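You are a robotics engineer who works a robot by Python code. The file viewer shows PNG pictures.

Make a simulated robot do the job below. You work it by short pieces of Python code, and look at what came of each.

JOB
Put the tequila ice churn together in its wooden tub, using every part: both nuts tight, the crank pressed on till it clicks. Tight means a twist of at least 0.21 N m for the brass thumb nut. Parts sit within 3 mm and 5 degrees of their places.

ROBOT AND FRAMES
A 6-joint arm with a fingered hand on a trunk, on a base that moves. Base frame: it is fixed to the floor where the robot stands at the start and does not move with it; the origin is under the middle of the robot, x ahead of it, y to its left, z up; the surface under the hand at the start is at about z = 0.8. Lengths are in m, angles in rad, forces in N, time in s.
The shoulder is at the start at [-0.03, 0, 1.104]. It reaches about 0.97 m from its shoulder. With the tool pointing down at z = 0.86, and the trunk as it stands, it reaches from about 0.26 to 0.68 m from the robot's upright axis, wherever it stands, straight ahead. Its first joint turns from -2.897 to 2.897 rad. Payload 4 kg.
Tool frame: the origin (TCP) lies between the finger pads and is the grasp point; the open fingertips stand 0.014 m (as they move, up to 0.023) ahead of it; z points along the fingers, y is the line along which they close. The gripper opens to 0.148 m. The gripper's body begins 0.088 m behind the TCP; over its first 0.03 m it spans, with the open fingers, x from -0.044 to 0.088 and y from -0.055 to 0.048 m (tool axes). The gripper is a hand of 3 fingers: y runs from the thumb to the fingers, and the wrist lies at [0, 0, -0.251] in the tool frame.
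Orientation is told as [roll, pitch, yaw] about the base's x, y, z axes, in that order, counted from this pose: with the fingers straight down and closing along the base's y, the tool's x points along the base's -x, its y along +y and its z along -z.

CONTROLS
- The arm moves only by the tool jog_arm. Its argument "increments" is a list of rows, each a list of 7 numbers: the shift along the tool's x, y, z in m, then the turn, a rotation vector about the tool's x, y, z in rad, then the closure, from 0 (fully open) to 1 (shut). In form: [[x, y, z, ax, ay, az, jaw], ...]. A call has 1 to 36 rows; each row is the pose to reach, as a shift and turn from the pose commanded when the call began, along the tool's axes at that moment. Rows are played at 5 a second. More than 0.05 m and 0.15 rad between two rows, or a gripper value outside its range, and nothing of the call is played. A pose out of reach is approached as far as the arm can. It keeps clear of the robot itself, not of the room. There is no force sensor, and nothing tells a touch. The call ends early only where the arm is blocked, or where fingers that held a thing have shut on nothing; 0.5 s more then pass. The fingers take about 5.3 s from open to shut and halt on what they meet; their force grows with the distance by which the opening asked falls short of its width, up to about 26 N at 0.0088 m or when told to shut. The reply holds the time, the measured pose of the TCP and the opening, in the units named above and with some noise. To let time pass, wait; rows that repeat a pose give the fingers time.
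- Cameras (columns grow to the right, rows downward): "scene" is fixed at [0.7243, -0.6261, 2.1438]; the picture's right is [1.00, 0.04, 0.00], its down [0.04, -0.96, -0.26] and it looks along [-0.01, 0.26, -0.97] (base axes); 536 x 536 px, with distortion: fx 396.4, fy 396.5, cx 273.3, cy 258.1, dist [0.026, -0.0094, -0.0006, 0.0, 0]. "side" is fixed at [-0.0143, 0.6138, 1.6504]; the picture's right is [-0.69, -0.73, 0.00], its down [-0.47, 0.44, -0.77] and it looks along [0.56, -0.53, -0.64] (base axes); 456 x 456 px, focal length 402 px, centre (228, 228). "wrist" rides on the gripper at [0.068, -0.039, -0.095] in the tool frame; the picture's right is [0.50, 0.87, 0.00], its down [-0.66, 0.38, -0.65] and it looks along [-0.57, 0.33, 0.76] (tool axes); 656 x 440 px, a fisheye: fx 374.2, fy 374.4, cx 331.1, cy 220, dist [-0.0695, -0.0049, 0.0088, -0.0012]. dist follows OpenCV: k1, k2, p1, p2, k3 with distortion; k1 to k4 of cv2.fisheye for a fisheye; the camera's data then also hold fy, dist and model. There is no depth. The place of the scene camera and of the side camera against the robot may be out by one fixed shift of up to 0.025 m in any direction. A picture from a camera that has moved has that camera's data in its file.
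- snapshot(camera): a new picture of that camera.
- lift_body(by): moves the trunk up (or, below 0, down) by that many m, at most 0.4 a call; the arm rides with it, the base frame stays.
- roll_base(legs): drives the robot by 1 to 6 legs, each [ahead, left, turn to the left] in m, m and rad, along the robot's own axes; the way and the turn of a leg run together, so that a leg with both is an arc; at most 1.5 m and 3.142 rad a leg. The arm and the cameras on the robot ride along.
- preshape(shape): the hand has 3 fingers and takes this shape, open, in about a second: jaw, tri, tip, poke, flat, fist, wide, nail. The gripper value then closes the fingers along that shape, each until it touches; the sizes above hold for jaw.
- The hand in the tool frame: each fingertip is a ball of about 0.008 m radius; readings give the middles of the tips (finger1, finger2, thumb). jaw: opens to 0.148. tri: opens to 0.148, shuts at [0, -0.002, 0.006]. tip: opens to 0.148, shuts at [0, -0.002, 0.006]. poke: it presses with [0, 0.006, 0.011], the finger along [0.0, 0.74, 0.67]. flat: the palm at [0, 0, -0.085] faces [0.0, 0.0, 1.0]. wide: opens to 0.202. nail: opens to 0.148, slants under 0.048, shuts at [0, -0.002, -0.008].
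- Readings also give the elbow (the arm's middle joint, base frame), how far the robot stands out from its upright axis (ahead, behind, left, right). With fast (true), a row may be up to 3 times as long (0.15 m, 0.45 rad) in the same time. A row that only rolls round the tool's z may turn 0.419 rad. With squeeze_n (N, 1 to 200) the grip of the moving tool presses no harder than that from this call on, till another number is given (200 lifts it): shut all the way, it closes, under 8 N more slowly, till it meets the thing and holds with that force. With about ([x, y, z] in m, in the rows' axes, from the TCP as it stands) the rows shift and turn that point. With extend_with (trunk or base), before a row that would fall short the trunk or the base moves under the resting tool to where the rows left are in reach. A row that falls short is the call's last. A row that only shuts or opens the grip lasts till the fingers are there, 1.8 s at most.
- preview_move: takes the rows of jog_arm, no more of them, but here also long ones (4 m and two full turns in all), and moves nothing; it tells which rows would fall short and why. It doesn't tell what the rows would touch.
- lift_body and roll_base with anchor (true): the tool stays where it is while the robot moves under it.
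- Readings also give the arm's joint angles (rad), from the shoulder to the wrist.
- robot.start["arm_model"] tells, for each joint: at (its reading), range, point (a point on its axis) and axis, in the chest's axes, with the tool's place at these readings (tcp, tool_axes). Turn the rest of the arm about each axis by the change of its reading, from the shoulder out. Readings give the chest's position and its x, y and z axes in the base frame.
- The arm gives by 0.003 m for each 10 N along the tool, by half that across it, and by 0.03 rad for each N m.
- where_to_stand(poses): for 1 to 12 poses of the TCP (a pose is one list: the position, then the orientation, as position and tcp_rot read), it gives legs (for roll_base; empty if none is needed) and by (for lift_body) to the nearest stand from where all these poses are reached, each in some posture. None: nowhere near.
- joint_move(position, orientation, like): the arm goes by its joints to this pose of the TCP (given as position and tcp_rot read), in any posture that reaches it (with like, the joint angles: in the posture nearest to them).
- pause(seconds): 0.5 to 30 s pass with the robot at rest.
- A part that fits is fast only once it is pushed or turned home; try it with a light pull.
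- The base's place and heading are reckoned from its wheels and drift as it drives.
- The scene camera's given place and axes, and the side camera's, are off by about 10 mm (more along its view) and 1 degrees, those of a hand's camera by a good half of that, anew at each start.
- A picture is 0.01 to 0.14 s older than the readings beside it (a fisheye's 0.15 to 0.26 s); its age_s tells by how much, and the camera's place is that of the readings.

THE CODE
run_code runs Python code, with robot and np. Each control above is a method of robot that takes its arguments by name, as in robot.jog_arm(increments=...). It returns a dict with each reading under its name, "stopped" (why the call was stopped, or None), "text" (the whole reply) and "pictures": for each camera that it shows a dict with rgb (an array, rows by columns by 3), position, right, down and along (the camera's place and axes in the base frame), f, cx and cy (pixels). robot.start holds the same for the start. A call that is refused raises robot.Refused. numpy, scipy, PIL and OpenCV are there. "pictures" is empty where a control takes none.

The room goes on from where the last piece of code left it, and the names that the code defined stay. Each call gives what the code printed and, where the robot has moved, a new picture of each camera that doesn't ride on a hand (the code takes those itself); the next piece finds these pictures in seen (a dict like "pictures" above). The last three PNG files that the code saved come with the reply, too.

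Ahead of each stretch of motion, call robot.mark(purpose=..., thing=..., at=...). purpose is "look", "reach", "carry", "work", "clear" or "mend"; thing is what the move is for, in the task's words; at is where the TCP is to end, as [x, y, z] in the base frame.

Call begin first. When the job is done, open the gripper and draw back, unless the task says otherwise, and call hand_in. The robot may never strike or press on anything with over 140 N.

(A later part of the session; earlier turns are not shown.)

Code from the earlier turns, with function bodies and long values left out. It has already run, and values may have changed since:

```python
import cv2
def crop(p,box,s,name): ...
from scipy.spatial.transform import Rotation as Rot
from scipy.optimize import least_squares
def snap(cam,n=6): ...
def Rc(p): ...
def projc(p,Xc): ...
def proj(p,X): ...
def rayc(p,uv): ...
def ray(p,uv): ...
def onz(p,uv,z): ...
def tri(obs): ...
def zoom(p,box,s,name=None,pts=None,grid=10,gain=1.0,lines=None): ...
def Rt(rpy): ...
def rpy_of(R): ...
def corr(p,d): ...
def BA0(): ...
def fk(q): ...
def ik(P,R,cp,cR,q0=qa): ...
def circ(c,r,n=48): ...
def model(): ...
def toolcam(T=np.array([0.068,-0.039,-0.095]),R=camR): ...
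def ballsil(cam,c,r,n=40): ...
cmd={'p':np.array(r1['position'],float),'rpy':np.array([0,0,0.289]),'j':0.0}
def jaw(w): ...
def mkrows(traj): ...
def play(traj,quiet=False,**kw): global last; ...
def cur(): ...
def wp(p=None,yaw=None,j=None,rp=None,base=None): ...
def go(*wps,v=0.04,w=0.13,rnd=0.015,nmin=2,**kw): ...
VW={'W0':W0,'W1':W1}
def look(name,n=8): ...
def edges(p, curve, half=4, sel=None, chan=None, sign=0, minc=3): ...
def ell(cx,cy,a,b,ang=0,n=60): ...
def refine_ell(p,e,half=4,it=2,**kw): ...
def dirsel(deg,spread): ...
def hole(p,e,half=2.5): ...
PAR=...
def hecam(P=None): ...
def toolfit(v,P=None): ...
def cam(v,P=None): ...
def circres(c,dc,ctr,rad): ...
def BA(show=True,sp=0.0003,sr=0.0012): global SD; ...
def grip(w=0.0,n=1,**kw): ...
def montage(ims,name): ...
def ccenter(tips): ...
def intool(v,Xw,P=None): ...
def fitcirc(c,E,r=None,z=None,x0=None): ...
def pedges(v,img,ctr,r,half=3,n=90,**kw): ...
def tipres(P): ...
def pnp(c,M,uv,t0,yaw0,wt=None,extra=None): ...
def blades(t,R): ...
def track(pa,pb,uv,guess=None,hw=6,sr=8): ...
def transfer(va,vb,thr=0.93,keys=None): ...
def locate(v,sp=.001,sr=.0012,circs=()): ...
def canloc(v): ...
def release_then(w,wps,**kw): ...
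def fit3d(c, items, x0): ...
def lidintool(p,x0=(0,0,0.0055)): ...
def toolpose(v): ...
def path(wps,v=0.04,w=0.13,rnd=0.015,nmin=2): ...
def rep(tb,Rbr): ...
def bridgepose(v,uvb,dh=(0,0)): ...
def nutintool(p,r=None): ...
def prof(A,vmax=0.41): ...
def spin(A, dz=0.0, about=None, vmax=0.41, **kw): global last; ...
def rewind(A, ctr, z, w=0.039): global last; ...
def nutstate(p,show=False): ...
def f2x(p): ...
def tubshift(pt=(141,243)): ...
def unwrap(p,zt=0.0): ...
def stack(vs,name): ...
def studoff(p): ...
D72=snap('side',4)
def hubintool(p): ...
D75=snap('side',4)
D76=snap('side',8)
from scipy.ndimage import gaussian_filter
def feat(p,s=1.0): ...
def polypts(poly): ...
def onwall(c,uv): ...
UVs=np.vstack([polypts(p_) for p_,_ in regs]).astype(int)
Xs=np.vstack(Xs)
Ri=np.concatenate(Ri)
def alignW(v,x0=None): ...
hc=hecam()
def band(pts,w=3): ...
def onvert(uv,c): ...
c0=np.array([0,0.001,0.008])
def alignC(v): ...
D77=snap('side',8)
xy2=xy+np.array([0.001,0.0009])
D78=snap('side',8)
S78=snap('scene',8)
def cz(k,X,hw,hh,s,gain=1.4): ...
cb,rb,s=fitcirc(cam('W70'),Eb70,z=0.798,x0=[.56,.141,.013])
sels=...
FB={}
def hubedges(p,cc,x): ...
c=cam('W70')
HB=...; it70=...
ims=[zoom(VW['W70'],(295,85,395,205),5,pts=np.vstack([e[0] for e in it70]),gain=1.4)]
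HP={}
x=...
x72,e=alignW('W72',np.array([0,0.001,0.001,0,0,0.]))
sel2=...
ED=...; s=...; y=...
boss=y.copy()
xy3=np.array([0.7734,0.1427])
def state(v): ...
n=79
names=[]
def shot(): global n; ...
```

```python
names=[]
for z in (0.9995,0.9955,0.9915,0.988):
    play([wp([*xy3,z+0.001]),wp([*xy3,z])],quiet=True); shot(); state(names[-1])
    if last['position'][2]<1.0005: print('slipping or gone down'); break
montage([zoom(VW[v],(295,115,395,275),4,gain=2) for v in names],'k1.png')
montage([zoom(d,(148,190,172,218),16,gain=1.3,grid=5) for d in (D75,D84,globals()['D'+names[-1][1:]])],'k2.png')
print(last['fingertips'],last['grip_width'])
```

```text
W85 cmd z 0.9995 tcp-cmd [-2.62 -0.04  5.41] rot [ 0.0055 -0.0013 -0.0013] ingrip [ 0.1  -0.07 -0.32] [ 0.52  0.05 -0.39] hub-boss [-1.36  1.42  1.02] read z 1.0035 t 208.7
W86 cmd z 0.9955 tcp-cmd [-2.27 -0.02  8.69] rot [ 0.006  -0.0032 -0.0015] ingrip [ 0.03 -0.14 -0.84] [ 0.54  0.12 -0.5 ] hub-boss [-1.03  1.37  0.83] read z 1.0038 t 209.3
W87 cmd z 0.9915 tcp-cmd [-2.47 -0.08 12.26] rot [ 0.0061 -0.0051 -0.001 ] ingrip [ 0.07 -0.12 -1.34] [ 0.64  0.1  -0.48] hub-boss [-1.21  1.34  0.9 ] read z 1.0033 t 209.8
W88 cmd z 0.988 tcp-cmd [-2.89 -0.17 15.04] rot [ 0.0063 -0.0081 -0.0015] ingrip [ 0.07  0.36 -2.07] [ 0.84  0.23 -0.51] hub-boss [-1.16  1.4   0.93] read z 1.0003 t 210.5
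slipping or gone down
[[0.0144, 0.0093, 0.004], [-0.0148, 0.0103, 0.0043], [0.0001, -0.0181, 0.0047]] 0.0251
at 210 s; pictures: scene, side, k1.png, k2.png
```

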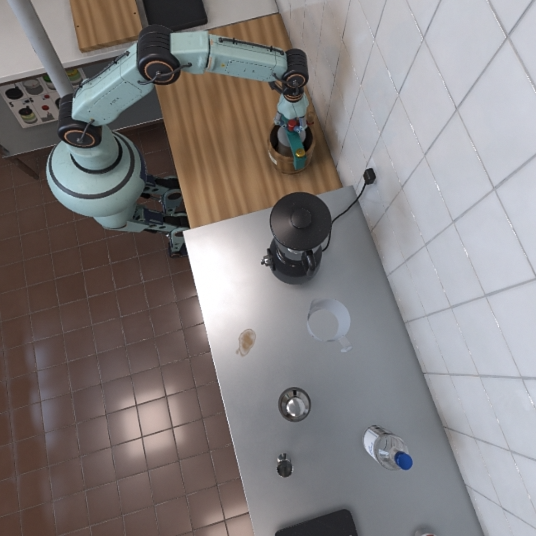

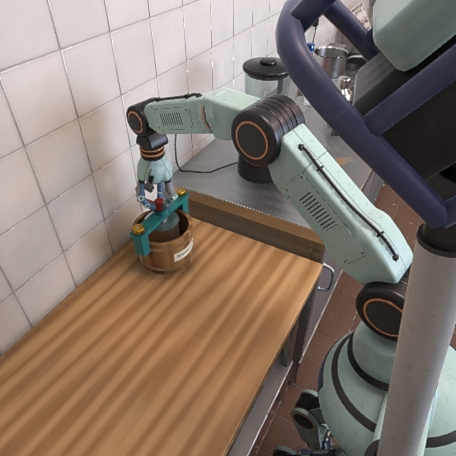

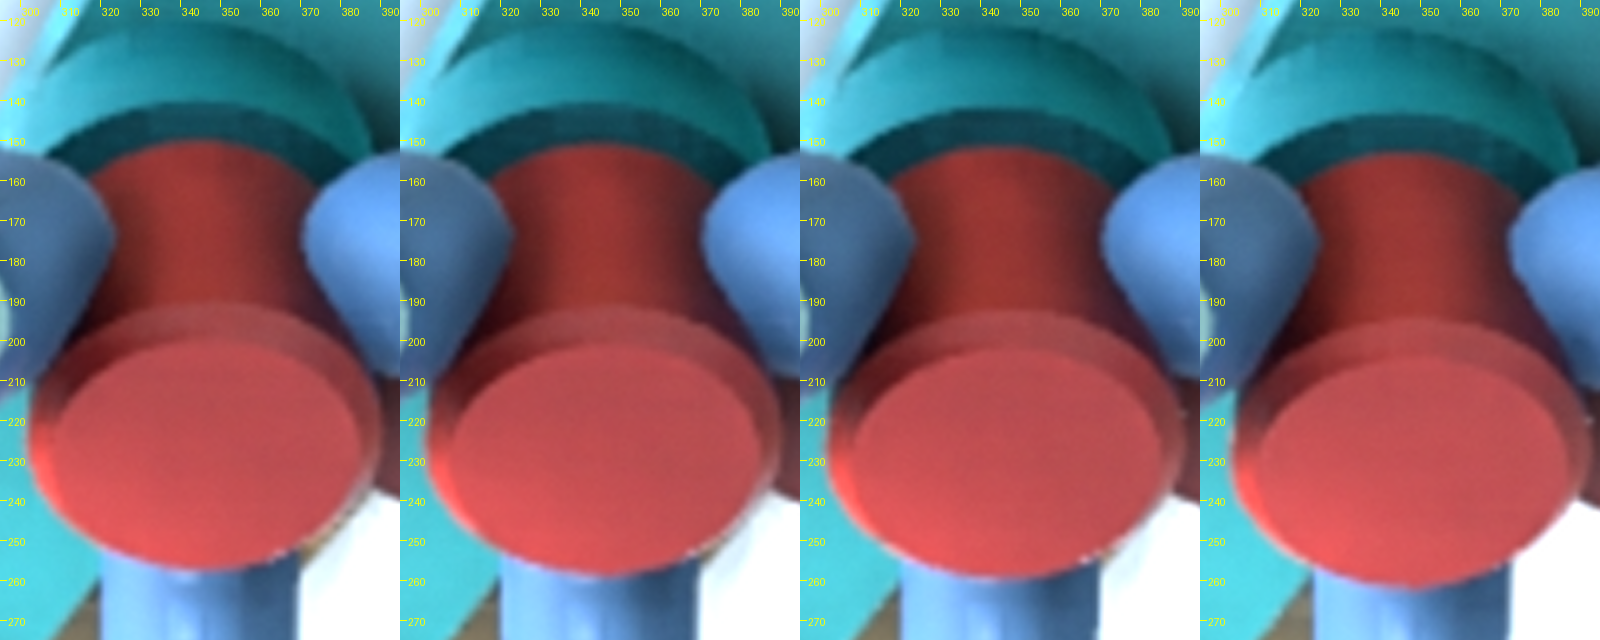

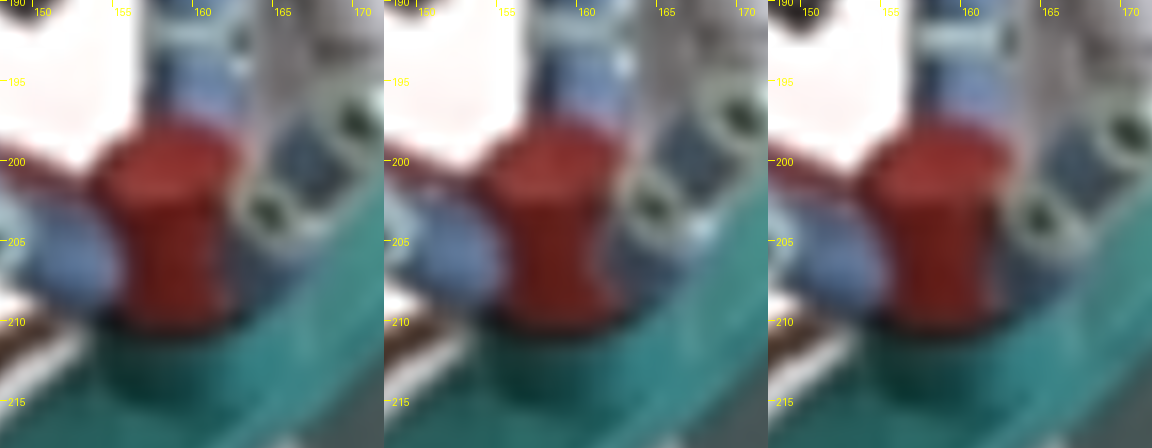

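```python
def state(v):
    x,e=alignW(v); PAR['n'+v]=x; t,R=toolfit(v); xc,e2=alignC(v)
    hb=Rot.from_rotvec(xc[3:]).apply(np.array([-0.0009,-0.0004,0.01935])-c0)+c0+xc[:3]
    g=(t+R@hb-boss[:3])*1e3
    print(v,'cmd z',VW[v]['cmd'][2].round(4),'tcp-cmd',((t-VW[v]['cmd'][:3])*1e3).round(2),'rot',Rot.from_matrix(R@Rt(VW[v]['cmd'][3:6]).T).as_rotvec().round(4),'ingrip',(xc[:3]*1e3).round(2),np.degrees(xc[3:]).round(2),'hub-boss',g.round(2),'read z',VW[v]['rd']['position'][2],'t',VW[v]['rd']['clock'])
    return (t-VW[v]['cmd'][:3])[2]*1e3,g[2]
robot.mark(purpose='work',thing='crank',at=[0.7714,0.1425,1.006])
names=[]
play([wp([*xy3,z]) for z in (0.992,0.996,0.9995,1.001,1.001)],quiet=True); shot(); ez,g=state(names[-1])
print(last['fingertips'],last['grip_width'])
montage([zoom(VW[v],(295,115,395,275),4,gain=2) for v in ['W84','W88']+names],'k1.png')
```

```text
W89 cmd z 1.001 tcp-cmd [-2.23 -0.11  2.74] rot [ 0.0052 -0.0003 -0.0018] ingrip [ 0.07  0.05 -1.38] [ 0.47  0.15 -0.55] hub-boss [-0.85  1.36  0.92] read z 1.0026 t 211.5
[[0.0144, 0.0093, 0.004], [-0.0148, 0.0103, 0.0043], [0.0001, -0.0181, 0.0047]] 0.0248
at 212 s; pictures: scene, side, k1.png
```

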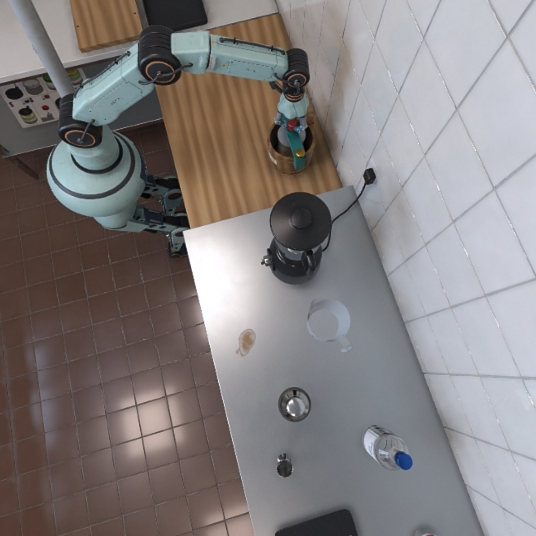

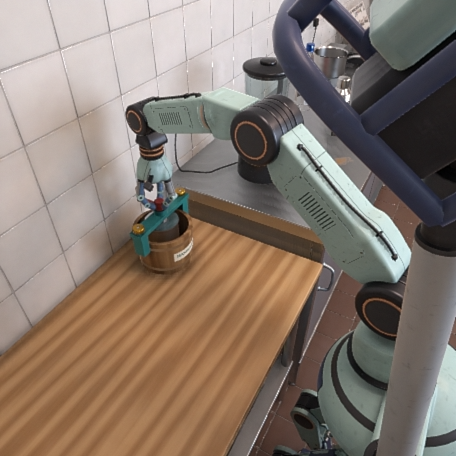

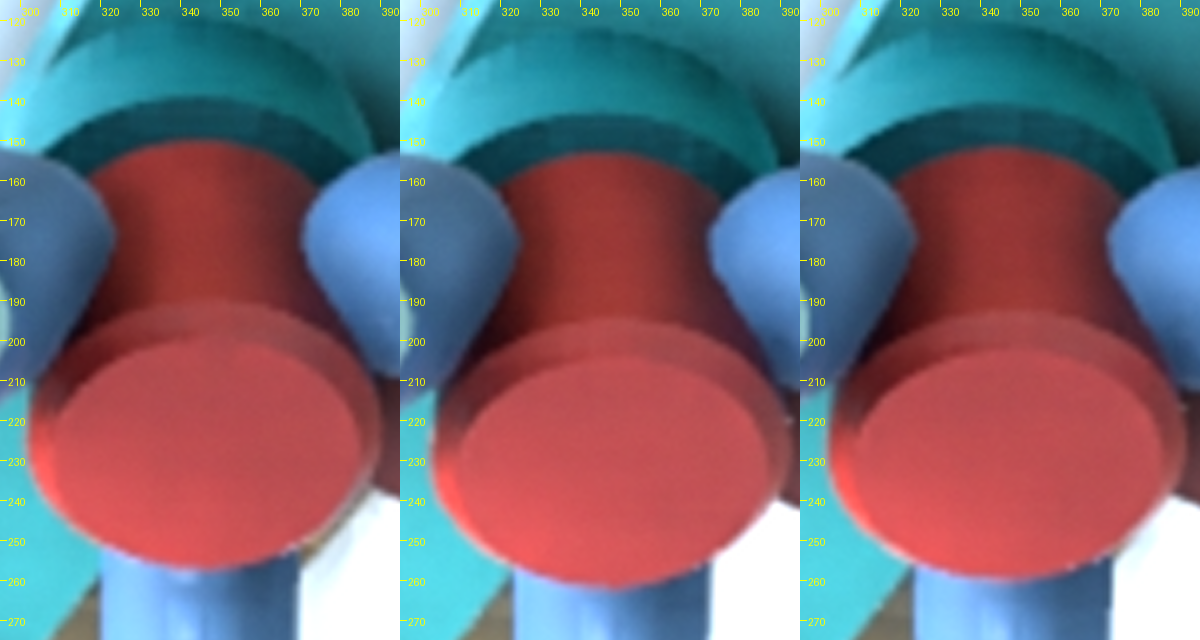

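```python
for z in (1.0036,1.0050,1.0062,1.0074):
    play([wp([*xy3,z-0.0001]),wp([*xy3,z])],quiet=True); shot(); ez,g=state(names[-1])
    if ez<-2.0 or g>2.5: break
montage([zoom(VW[v],(310,115,380,175),5,gain=2) for v in names],'k1.png')
box=(120,170,210,280); Dl=globals()['D'+names[-1][1:]]
montage([zoom(Dl,box,7),zoom(dict(rgb=128+4*(Dl['rgb']-D89['rgb'])),box,7),zoom(dict(rgb=128+4*(D88['rgb']-D89['rgb'])),box,7)],'k2.png')
```

```text
W90 cmd z 1.0036 tcp-cmd [-2.49 -0.06  0.45] rot [ 0.0049  0.0005 -0.002 ] ingrip [ 0.07  0.07 -1.05] [ 0.34  0.09 -0.6 ] hub-boss [-1.09  1.4   0.9 ] read z 1.0029 t 212.1
W91 cmd z 1.005 tcp-cmd [-2.63 -0.11 -0.75] rot [ 0.0049  0.0011 -0.0018] ingrip [ 0.08  0.14 -0.86] [ 0.36  0.11 -0.62] hub-boss [-1.17  1.38  0.9 ] read z 1.0039 t 212.6
W92 cmd z 1.0062 tcp-cmd [-2.46 -0.11 -0.92] rot [ 0.005   0.001  -0.0015] ingrip [ 0.16  0.16 -0.82] [ 0.5  -0.06 -0.79] hub-boss [-1.02  1.43  1.9 ] read z 1.0063 t 213.1
W93 cmd z 1.0074 tcp-cmd [-1.35 -0.14 -0.55] rot [ 0.0051  0.0021 -0.0011] ingrip [ 0.2   0.14 -0.87] [ 0.54 -0.16 -0.78] hub-boss [0.03 1.41 3.53] read z 1.0077 t 213.8
at 214 s; pictures: scene, side, k1.png, k2.png
```

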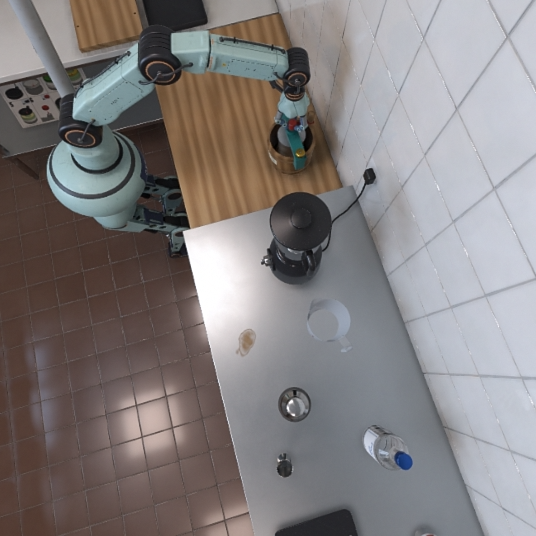

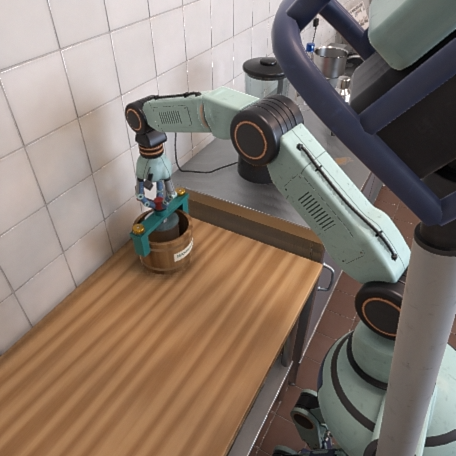

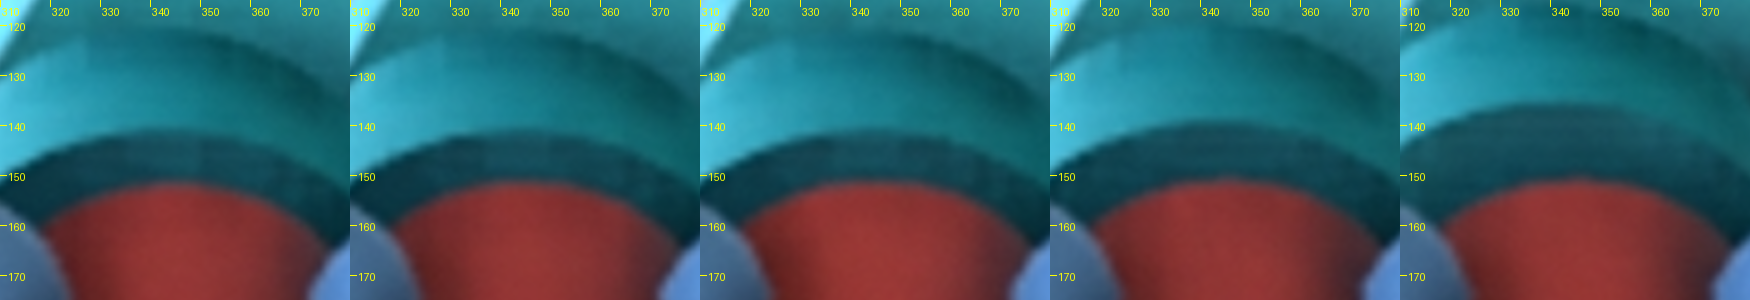

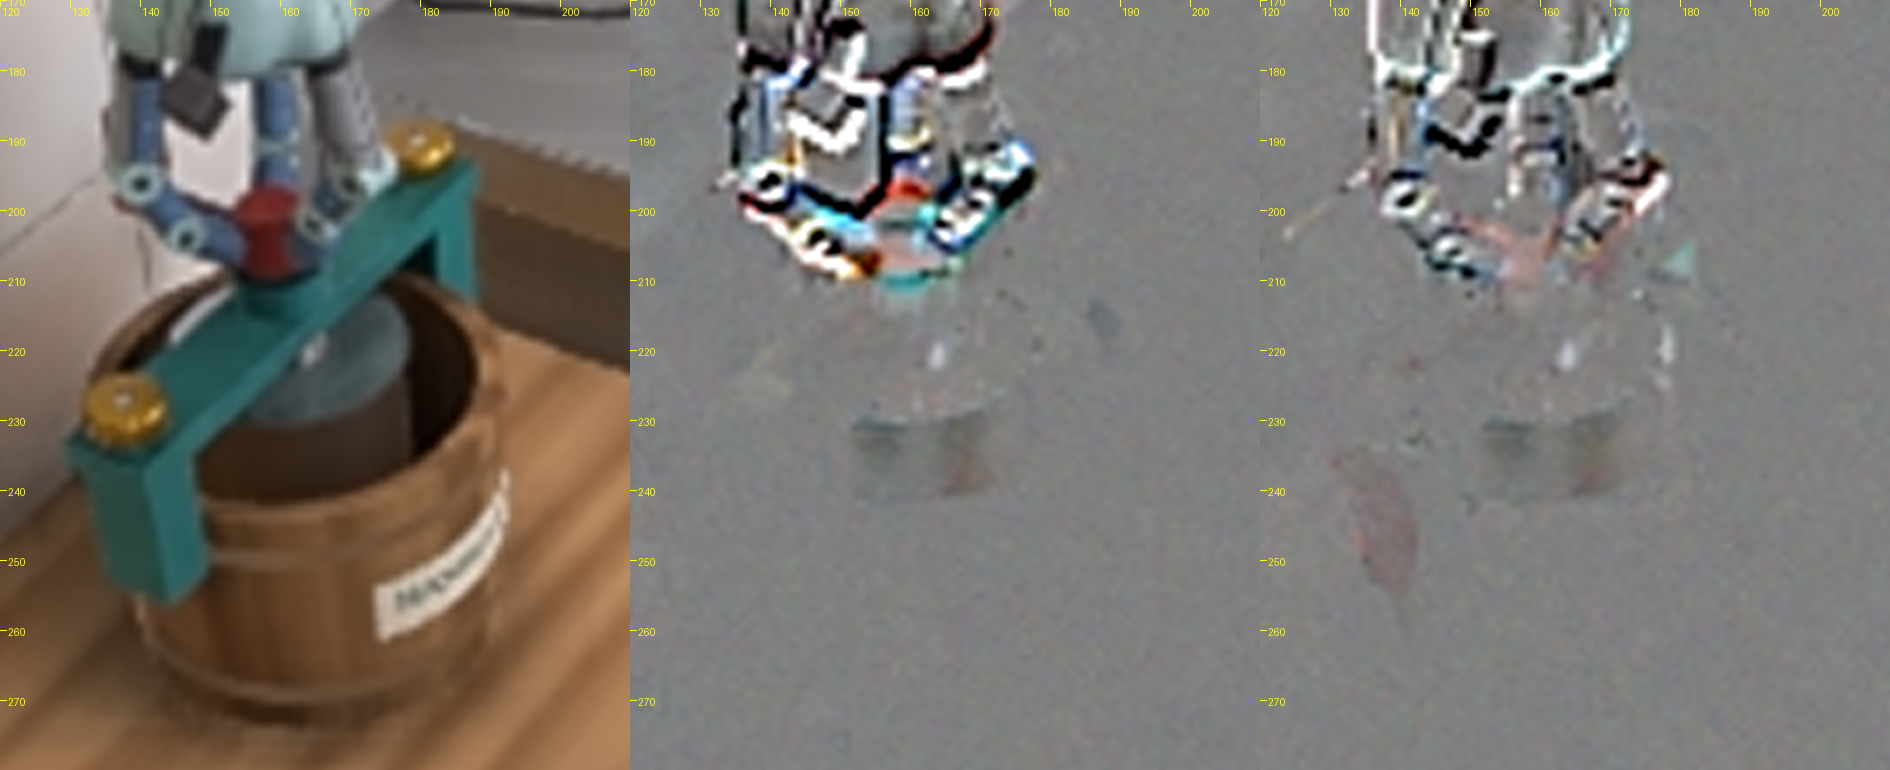

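```python
lm=np.zeros((456,456),'uint8')
cv2.polylines(lm,[np.array([(144,217),(146,214),(150,211)],'int32')],False,1,3)
cv2.polylines(lm,[np.array([(155,230),(161,230),(167,229),(172,227),(175,224)],'int32')],False,1,3)
def lidlift(D):
    A=gaussian_filter(D93['rgb'],(.7,.7,0));B=gaussian_filter(D['rgb'],(.7,.7,0)); M=(A+B)/2; gy=np.gradient(M,axis=0)[lm>0].ravel(); d=(B-A)[lm>0].ravel()
    return np.linalg.lstsq(np.c_[gy,M[lm>0].ravel()],d,rcond=None)[0][0]/0.28
print([round(lidlift(d),2) for d in (D75,D76,D77,D78,D84,D88,D89,D92)])
robot.mark(purpose='work',thing='crank',at=[0.7714,0.1425,1.024])
names=[]; z=1.0074
while z<1.0262:
    dz=0.0017 if z<1.019 else 0.0012
    play([wp([*xy3,z+0.75*dz]),wp([*xy3,z+dz])],quiet=True); z+=dz; shot(); ez,g=state(names[-1]); ll=lidlift(globals()['D'+names[-1][1:]]); print('   lid',round(ll,2))
    if ez<-2.3 or ll>0.6: break
box=(120,170,210,280); Dl=globals()['D'+names[-1][1:]]
montage([zoom(Dl,box,7),zoom(dict(rgb=128+4*(Dl['rgb']-D93['rgb'])),box,7)],'k2.png')
montage([zoom(d,(152,196,168,214),24,gain=1.0,grid=2) for d in (D72,D77,Dl)],'k1.png')
print(Dl['rgb'][199:211,155:165,1].round().astype(int))
```

```text
[np.float64(0.13), np.float64(0.06), np.float64(0.14), np.float64(0.09), np.float64(-0.2), np.float64(0.02), np.float64(-0.05), np.float64(-0.03)]
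W94 cmd z 1.0091 tcp-cmd [-1.64 -0.13 -1.06] rot [ 0.0053  0.0015 -0.0012] ingrip [ 0.21  0.13 -0.89] [ 0.57 -0.12 -0.76] hub-boss [-0.26  1.44  4.73] read z 1.0081 t 214.5
   lid -0.01
W95 cmd z 1.0108 tcp-cmd [-1.59 -0.08 -1.5 ] rot [ 0.0052  0.0017 -0.0015] ingrip [ 0.22  0.13 -0.89] [ 0.57 -0.12 -0.75] hub-boss [-0.22  1.49  6.  ] read z 1.01 t 215.0
   lid 0.01
W96 cmd z 1.0125 tcp-cmd [-1.5  -0.18 -0.33] rot [ 0.0052  0.0016 -0.0014] ingrip [ 0.21  0.15 -0.87] [ 0.6  -0.11 -0.73] hub-boss [-0.12  1.39  8.84] read z 1.0124 t 215.7
   lid 0.06
W97 cmd z 1.0142 tcp-cmd [-1.12 -1.16  0.16] rot [ 0.0053  0.0015 -0.0012] ingrip [ 0.19  0.17 -0.82] [ 0.57  0.26 -0.75] hub-boss [ 0.28  0.48 10.98] read z 1.0145 t 216.6
   lid 0.14
W98 cmd z 1.0159 tcp-cmd [-1.01  0.01  0.37] rot [ 0.0049  0.0015 -0.0015] ingrip [ 0.12  0.24 -0.74] [ 0.65 -0.57 -0.85] hub-boss [ 0.51  1.42 12.83] read z 1.0146 t 217.2
   lid 0.14
W99 cmd z 1.0176 tcp-cmd [-1.81 -0.25 -0.65] rot [ 0.0051  0.0012 -0.0014] ingrip [ 0.04  0.46 -0.76] [ 0.66  0.18 -0.26] hub-boss [-0.11  1.31 13.51] read z 1.0165 t 217.8
   lid 0.42
W100 cmd z 1.0193 tcp-cmd [-1.65 -0.15 -1.44] rot [ 0.0046  0.0012 -0.0018] ingrip [-0.03  0.54 -0.58] [ 0.63  0.23 -0.2 ] hub-boss [ 0.15  1.36 14.24] read z 1.0187 t 218.2
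   lid 0.96
[[ 26  24  25  24  28  29  52  85  87  61]
 [ 27  25  24  24  26  36  63  66  94  96]
 [ 32  24  25  26  28  46  64  57  65  85]
 [ 36  24  25  25  29  50  62  57  54  63]
 [ 33  24  24  23  26  38  57  56  57  62]
 [ 39  24  24  26  27  32  48  56  59  66]
 [ 62  28  28  30  34  51  47  54  60  66]
 [ 35  32  37  50  58 108  72  44  62  66]
 [ 30  36  40  64  62 116  86  40  64  67]
 [ 38  40  46  66  61 104  94  54  65  66]
 [ 43  47  52  57  53  68  62  57  65  66]
 [ 43  46  53  52  52  54  55  60  66  84]]
at 218 s; pictures: scene, side, k2.png, k1.png
```

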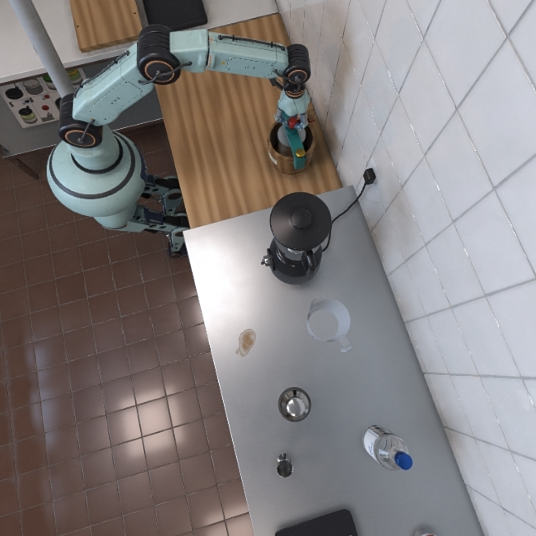

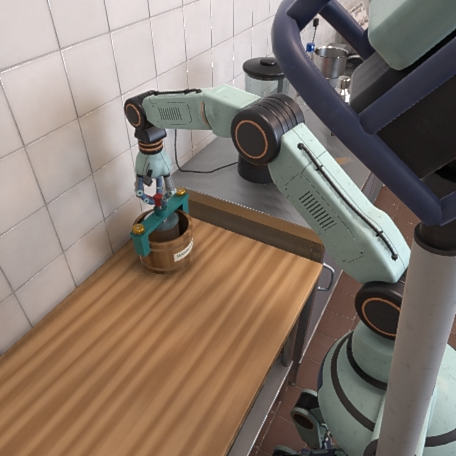

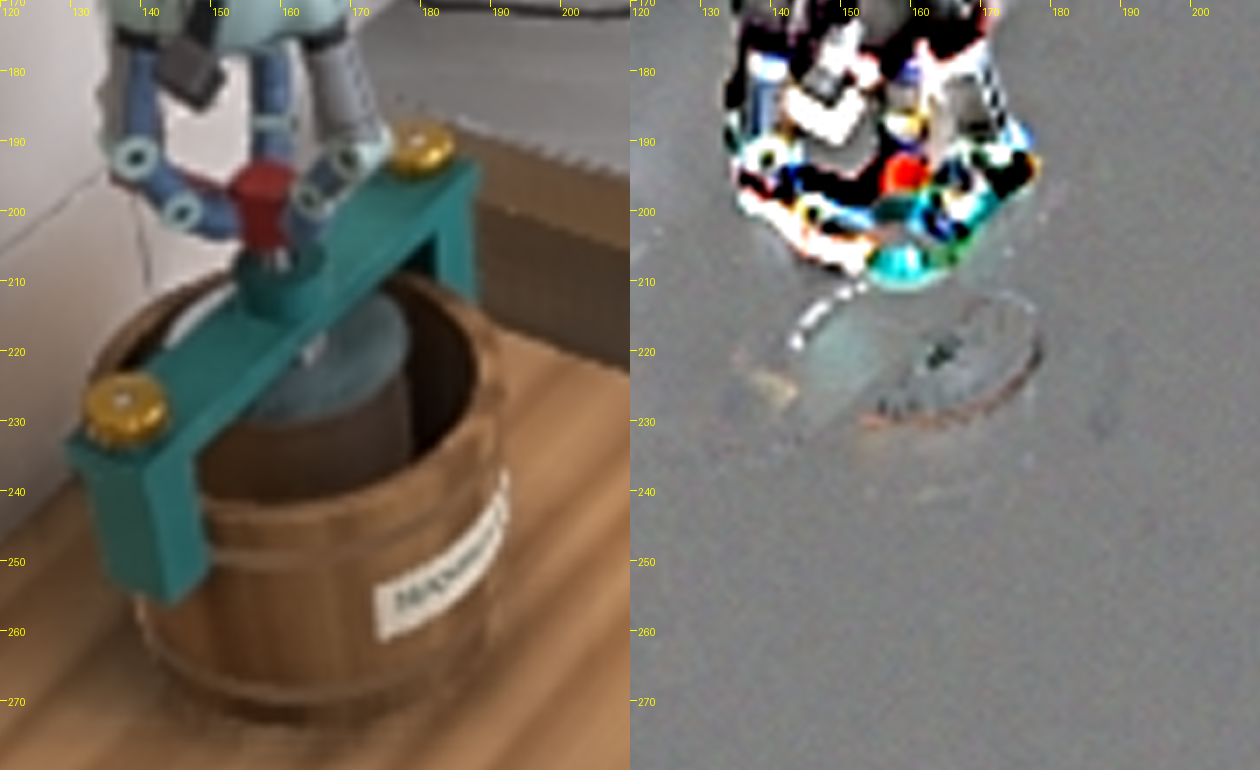

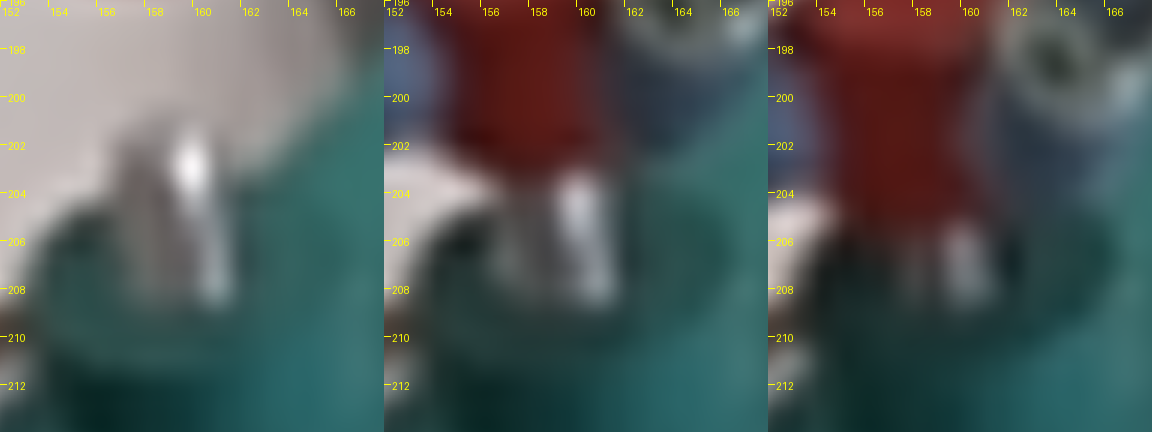

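```python
S100=snap('scene',12); D100b=snap('side',12)
Xs_all,UVs_all,Ri_all=Xs.copy(),UVs.copy(),Ri.copy()
Xs,UVs=Xs_all[Ri_all!=2],UVs_all[Ri_all!=2]
lidc=np.array([0.7712,0.142,0.942])
def lidW(v):
    PAR['n'+v]=alignW(v)[0]; c=cam(v); ctr=lidc.copy()
    # visible parts of the lid's rim: off the bridge, clear of the fingers
    bd=(PAR['s2t']-PAR['s1t'])[:2]; bd/=np.linalg.norm(bd); bn=np.array([bd[1],-bd[0]])
    def sel(q,n):
        a=(onz(c,q[None],0.969)[0,:2]-boss[:2])@bn; b=(onz(c,q[None],0.956)[0,:2]-boss[:2])@bn
        return min(abs(a),abs(b))>0.0225 and q[1]<146
    for it in range(3):
        E=edges(VW[v],proj(c,circ(ctr,0.0483,240))[:-1],4 if it==0 else 2,sel=sel); ctr,_,s=fitcirc(c,E,r=0.0483,x0=ctr)
    return ctr,s,rayc(c,E)
def lidF(name,p):
    c=cam(name); bd=(PAR['s2t']-PAR['s1t'])[:2]; bd/=np.linalg.norm(bd); bn=np.array([bd[1],-bd[0]])
    X=circ(lidc,0.0483,200); uv=proj(c,X); a=(onz(c,uv,0.969)[:,:2]-boss[:2])@bn; b=(onz(c,uv,0.956)[:,:2]-boss[:2])@bn
    ok=(np.minimum(abs(a),abs(b))>0.026)&(uv[:,1]>(211 if name=='D' else 129))
    m=np.zeros(p['rgb'].shape[:2],'uint8')
    for u in uv[ok]: cv2.circle(m,tuple(int(round(k)) for k in u),1,1,-1)
    return m>0
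def shift2(A,B,m):
    A=gaussian_filter(A['rgb'],(.7,.7,0));B=gaussian_filter(B['rgb'],(.7,.7,0)); M=(A+B)/2
    return -np.linalg.lstsq(np.c_[np.gradient(M,axis=1)[m].ravel(),np.gradient(M,axis=0)[m].ravel(),M[m].ravel()],(B-A)[m].ravel(),rcond=None)[0][:2]
mD=lidF('D',D93); mS=lidF('S',S78)
J=lambda nm:np.stack([(proj(cam(nm),lidc+e*1e-3)-proj(cam(nm),lidc))[0] for e in np.eye(3)],1)
print('JD',J('D'),'JS',J('S'))
for k in (78,89,93,95,96,97,98,99,100):
    ctr,s,_=lidW('W%d'%k); print(k,'wrist',((ctr-lidc)*1e3).round(2),round(s,2),'side px',shift2(D78,globals()['D%d'%k],mD).round(3))
sd_=shift2(D78,D100b,mD); ss_=shift2(S78,S100,mS); print(sd_,ss_,'3D mm',np.linalg.lstsq(np.vstack([J('D'),J('S')]),np.r_[sd_,ss_],rcond=None)[0])
montage([zoom(S100,(265,105,320,175),9),zoom(dict(rgb=128+4*(S100['rgb']-S78['rgb'])),(265,105,320,175),9),zoom(dict(rgb=128+6*(D100b['rgb']-D98['rgb'])),(130,185,195,255),9)],'k1.png')
```

```text
JD [[-0.2138 -0.2864 -0.0387]
 [-0.1601  0.1555 -0.2758]] JS [[ 0.2909  0.0022  0.0094]
 [ 0.0027 -0.2585 -0.1642]]
78 wrist [0.19 0.42 1.46] 0.2 side px [-0. -0.]
89 wrist [0.25 0.25 1.49] 0.17 side px [-0.083  0.028]
93 wrist [0.17 0.37 1.53] 0.23 side px [-0.027 -0.01 ]
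95 wrist [0.22 0.28 1.45] 0.2 side px [-0.032 -0.012]
96 wrist [0.23 0.33 1.43] 0.19 side px [-0.032 -0.006]
97 wrist [0.23 0.27 1.33] 0.2 side px [0.035 0.013]
98 wrist [0.22 0.25 1.4 ] 0.17 side px [ 0.035 -0.044]
99 wrist [0.22 0.26 1.43] 0.19 side px [-0.101 -0.111]
100 wrist [0.37 0.2  1.78] 0.2 side px [-0.241 -0.349]
[-0.2296 -0.3077] [ 0.103  -0.1916] 3D mm [0.4268 0.2425 0.9583]
at 218 s; pictures: k1.png
```

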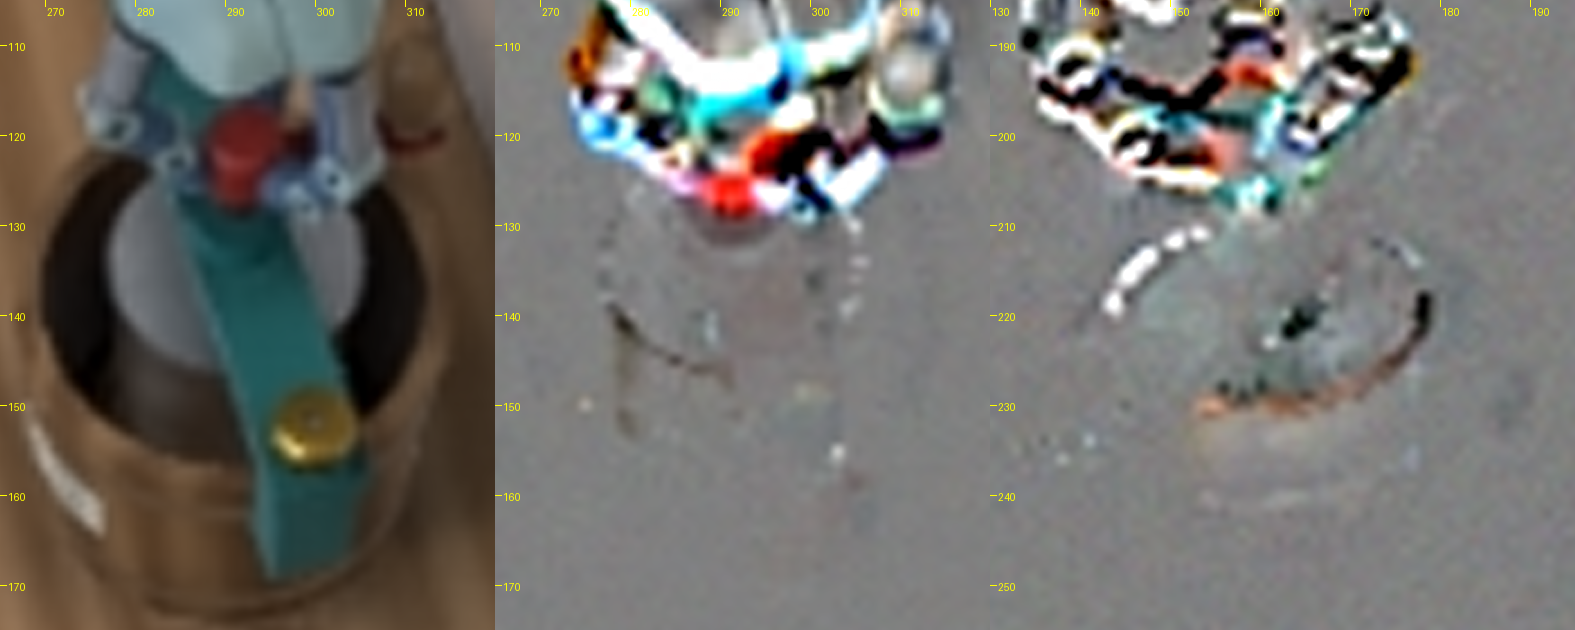

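```python
robot.mark(purpose='work',thing='crank',at=[0.7714,0.1425,1.003])
names=[]
play([wp([*xy3,z]) for z in (1.0175,1.015,1.0125,1.0105,1.010)],quiet=True); shot(); ez,g=state(names[-1]); print('lid',lidlift(globals()['D'+names[-1][1:]]))
if ez<2.6:
    play([wp([*xy3,z]) for z in (1.007,1.004,1.001,0.998,0.9972,0.997)],quiet=True); shot(); ez,g=state(names[-1]); print('lid',lidlift(globals()['D'+names[-1][1:]]))
box=(120,170,210,280); Dl=globals()['D'+names[-1][1:]]
montage([zoom(Dl,box,7),zoom(dict(rgb=128+4*(Dl['rgb']-D89['rgb'])),box,7)],'k2.png')
montage([zoom(VW[v],(295,115,395,275),4,gain=2) for v in ['W89']+names],'k1.png')
```

```text
W101 cmd z 1.01 tcp-cmd [-2.21  0.11  1.04] rot [ 0.0038  0.0014 -0.0022] ingrip [ 0.05  0.47 -0.85] [ 0.75  0.29 -0.15] hub-boss [-0.53  1.68  7.7 ] read z 1.0098 t 219.8
lid -0.13664761112752072
W102 cmd z 0.997 tcp-cmd [-2.56  0.29  6.56] rot [ 0.0044 -0.0029 -0.0021] ingrip [-0.08  0.5  -1.52] [ 0.59  0.2  -0.25] hub-boss [-0.7   1.74  0.88] read z 1.0031 t 221.3
lid -0.46772546430588824
at 221 s; pictures: scene, side, k2.png, k1.png
```

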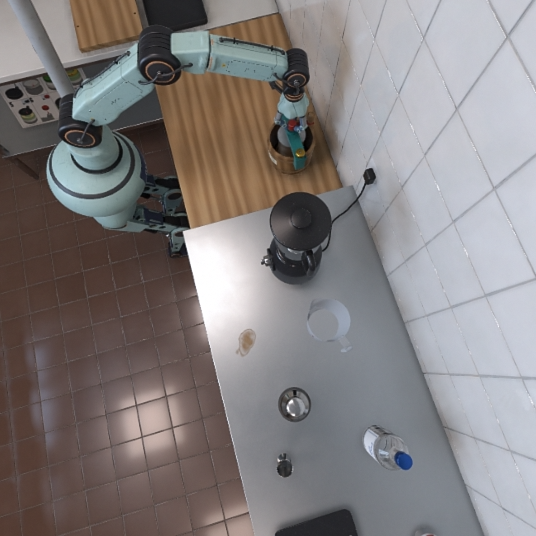

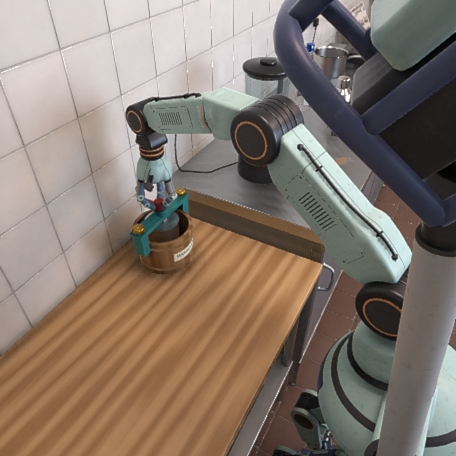

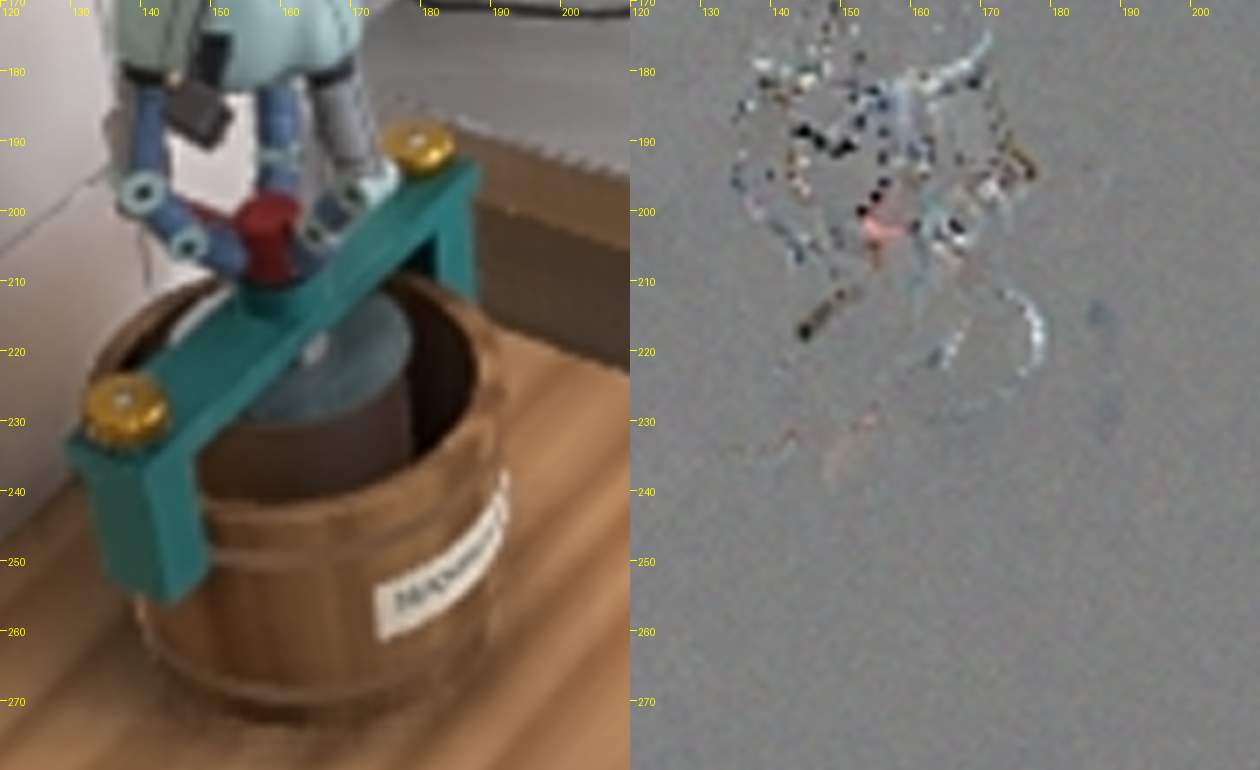

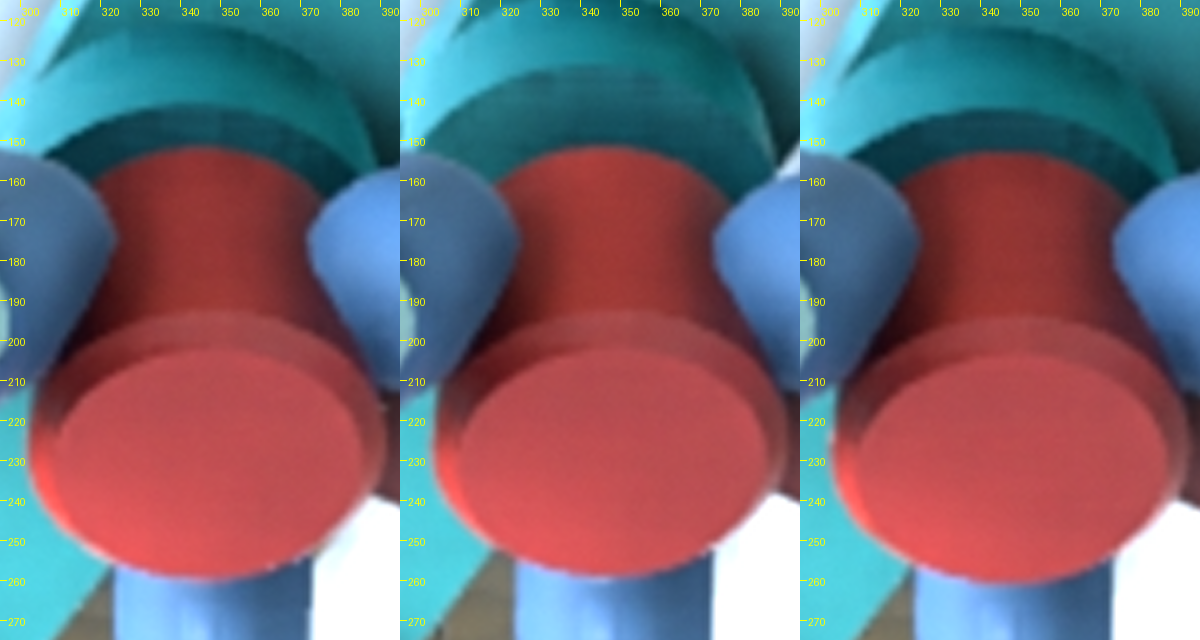

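```python
robot.mark(purpose='clear',thing='crank',at=[0.60,0.14,1.12])
T0=[wp([*xy3,1.001]),wp([*xy3,1.003]),wp([*xy3,1.003],j=jaw(0.044))]
sv=dict(cmd); cmd['p']=np.array([*xy3,1.003]); cmd['j']=jaw(0.044)
T1=path([wp([*xy3,1.07],j=jaw(0.052)),wp([0.60,0.14,1.12],j=jaw(0.085))],v=0.03,rnd=0.02)
cmd.update(sv)
print(np.round(T1[:,[0,1,2,6]],3))
play(np.vstack([T0,T1]))
W103=look('W103'); D103=snap('side',10); S103=snap('scene',10)
box=(115,165,210,280)
montage([zoom(D103,box,7),zoom(dict(rgb=128+4*(D103['rgb']-D102['rgb'])),box,7),zoom(S103,(260,90,325,180),8)],'k2.png')
zoom(W103,(0,0,656,440),2,'k1.png',grid=50,gain=1.2)
montage([zoom(VW[v],(222,275,292,335),7,gain=1.3) for v in ('W74','W102')]+[zoom(VW[v],(460,0,530,40),7,gain=1.6) for v in ('W74','W102')],'k3.png')
```

```text
[[0.773 0.143 1.01  0.697]
 [0.773 0.143 1.031 0.68 ]
 [0.77  0.143 1.056 0.657]
 [0.756 0.142 1.073 0.628]
 [0.732 0.142 1.082 0.595]
 [0.706 0.142 1.09  0.561]
 [0.679 0.141 1.097 0.527]
 [0.653 0.141 1.105 0.493]
 [0.626 0.14  1.112 0.459]
 [0.607 0.14  1.118 0.434]
 [0.601 0.14  1.12  0.427]
 [0.6   0.14  1.12  0.426]]
t 225.4 pos [0.598, 0.1392, 1.1171] rot [0.001, 0.002, -1.294] err mm [-2.  -0.8 -2.9] w 0.0841 tips [[0.0427, 0.0248, 0.0064], [-0.043, 0.0249, 0.0057], [0.0001, -0.0494, 0.006]] q [0.164, 0.106, 0.0, 1.677, 0.028, 1.208, -0.161] chest [0.1057, 0.0644, 1.107]
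W103 cam in read tool [ 0.068  -0.041  -0.0944] [ 0.0002 -0.0008 -0.0005] | in cmd tool [ 0.0677 -0.0431 -0.0916] [-0.0008  0.0012  0.0024]
at 225 s; pictures: scene, side, k2.png, k1.png, k3.png
```

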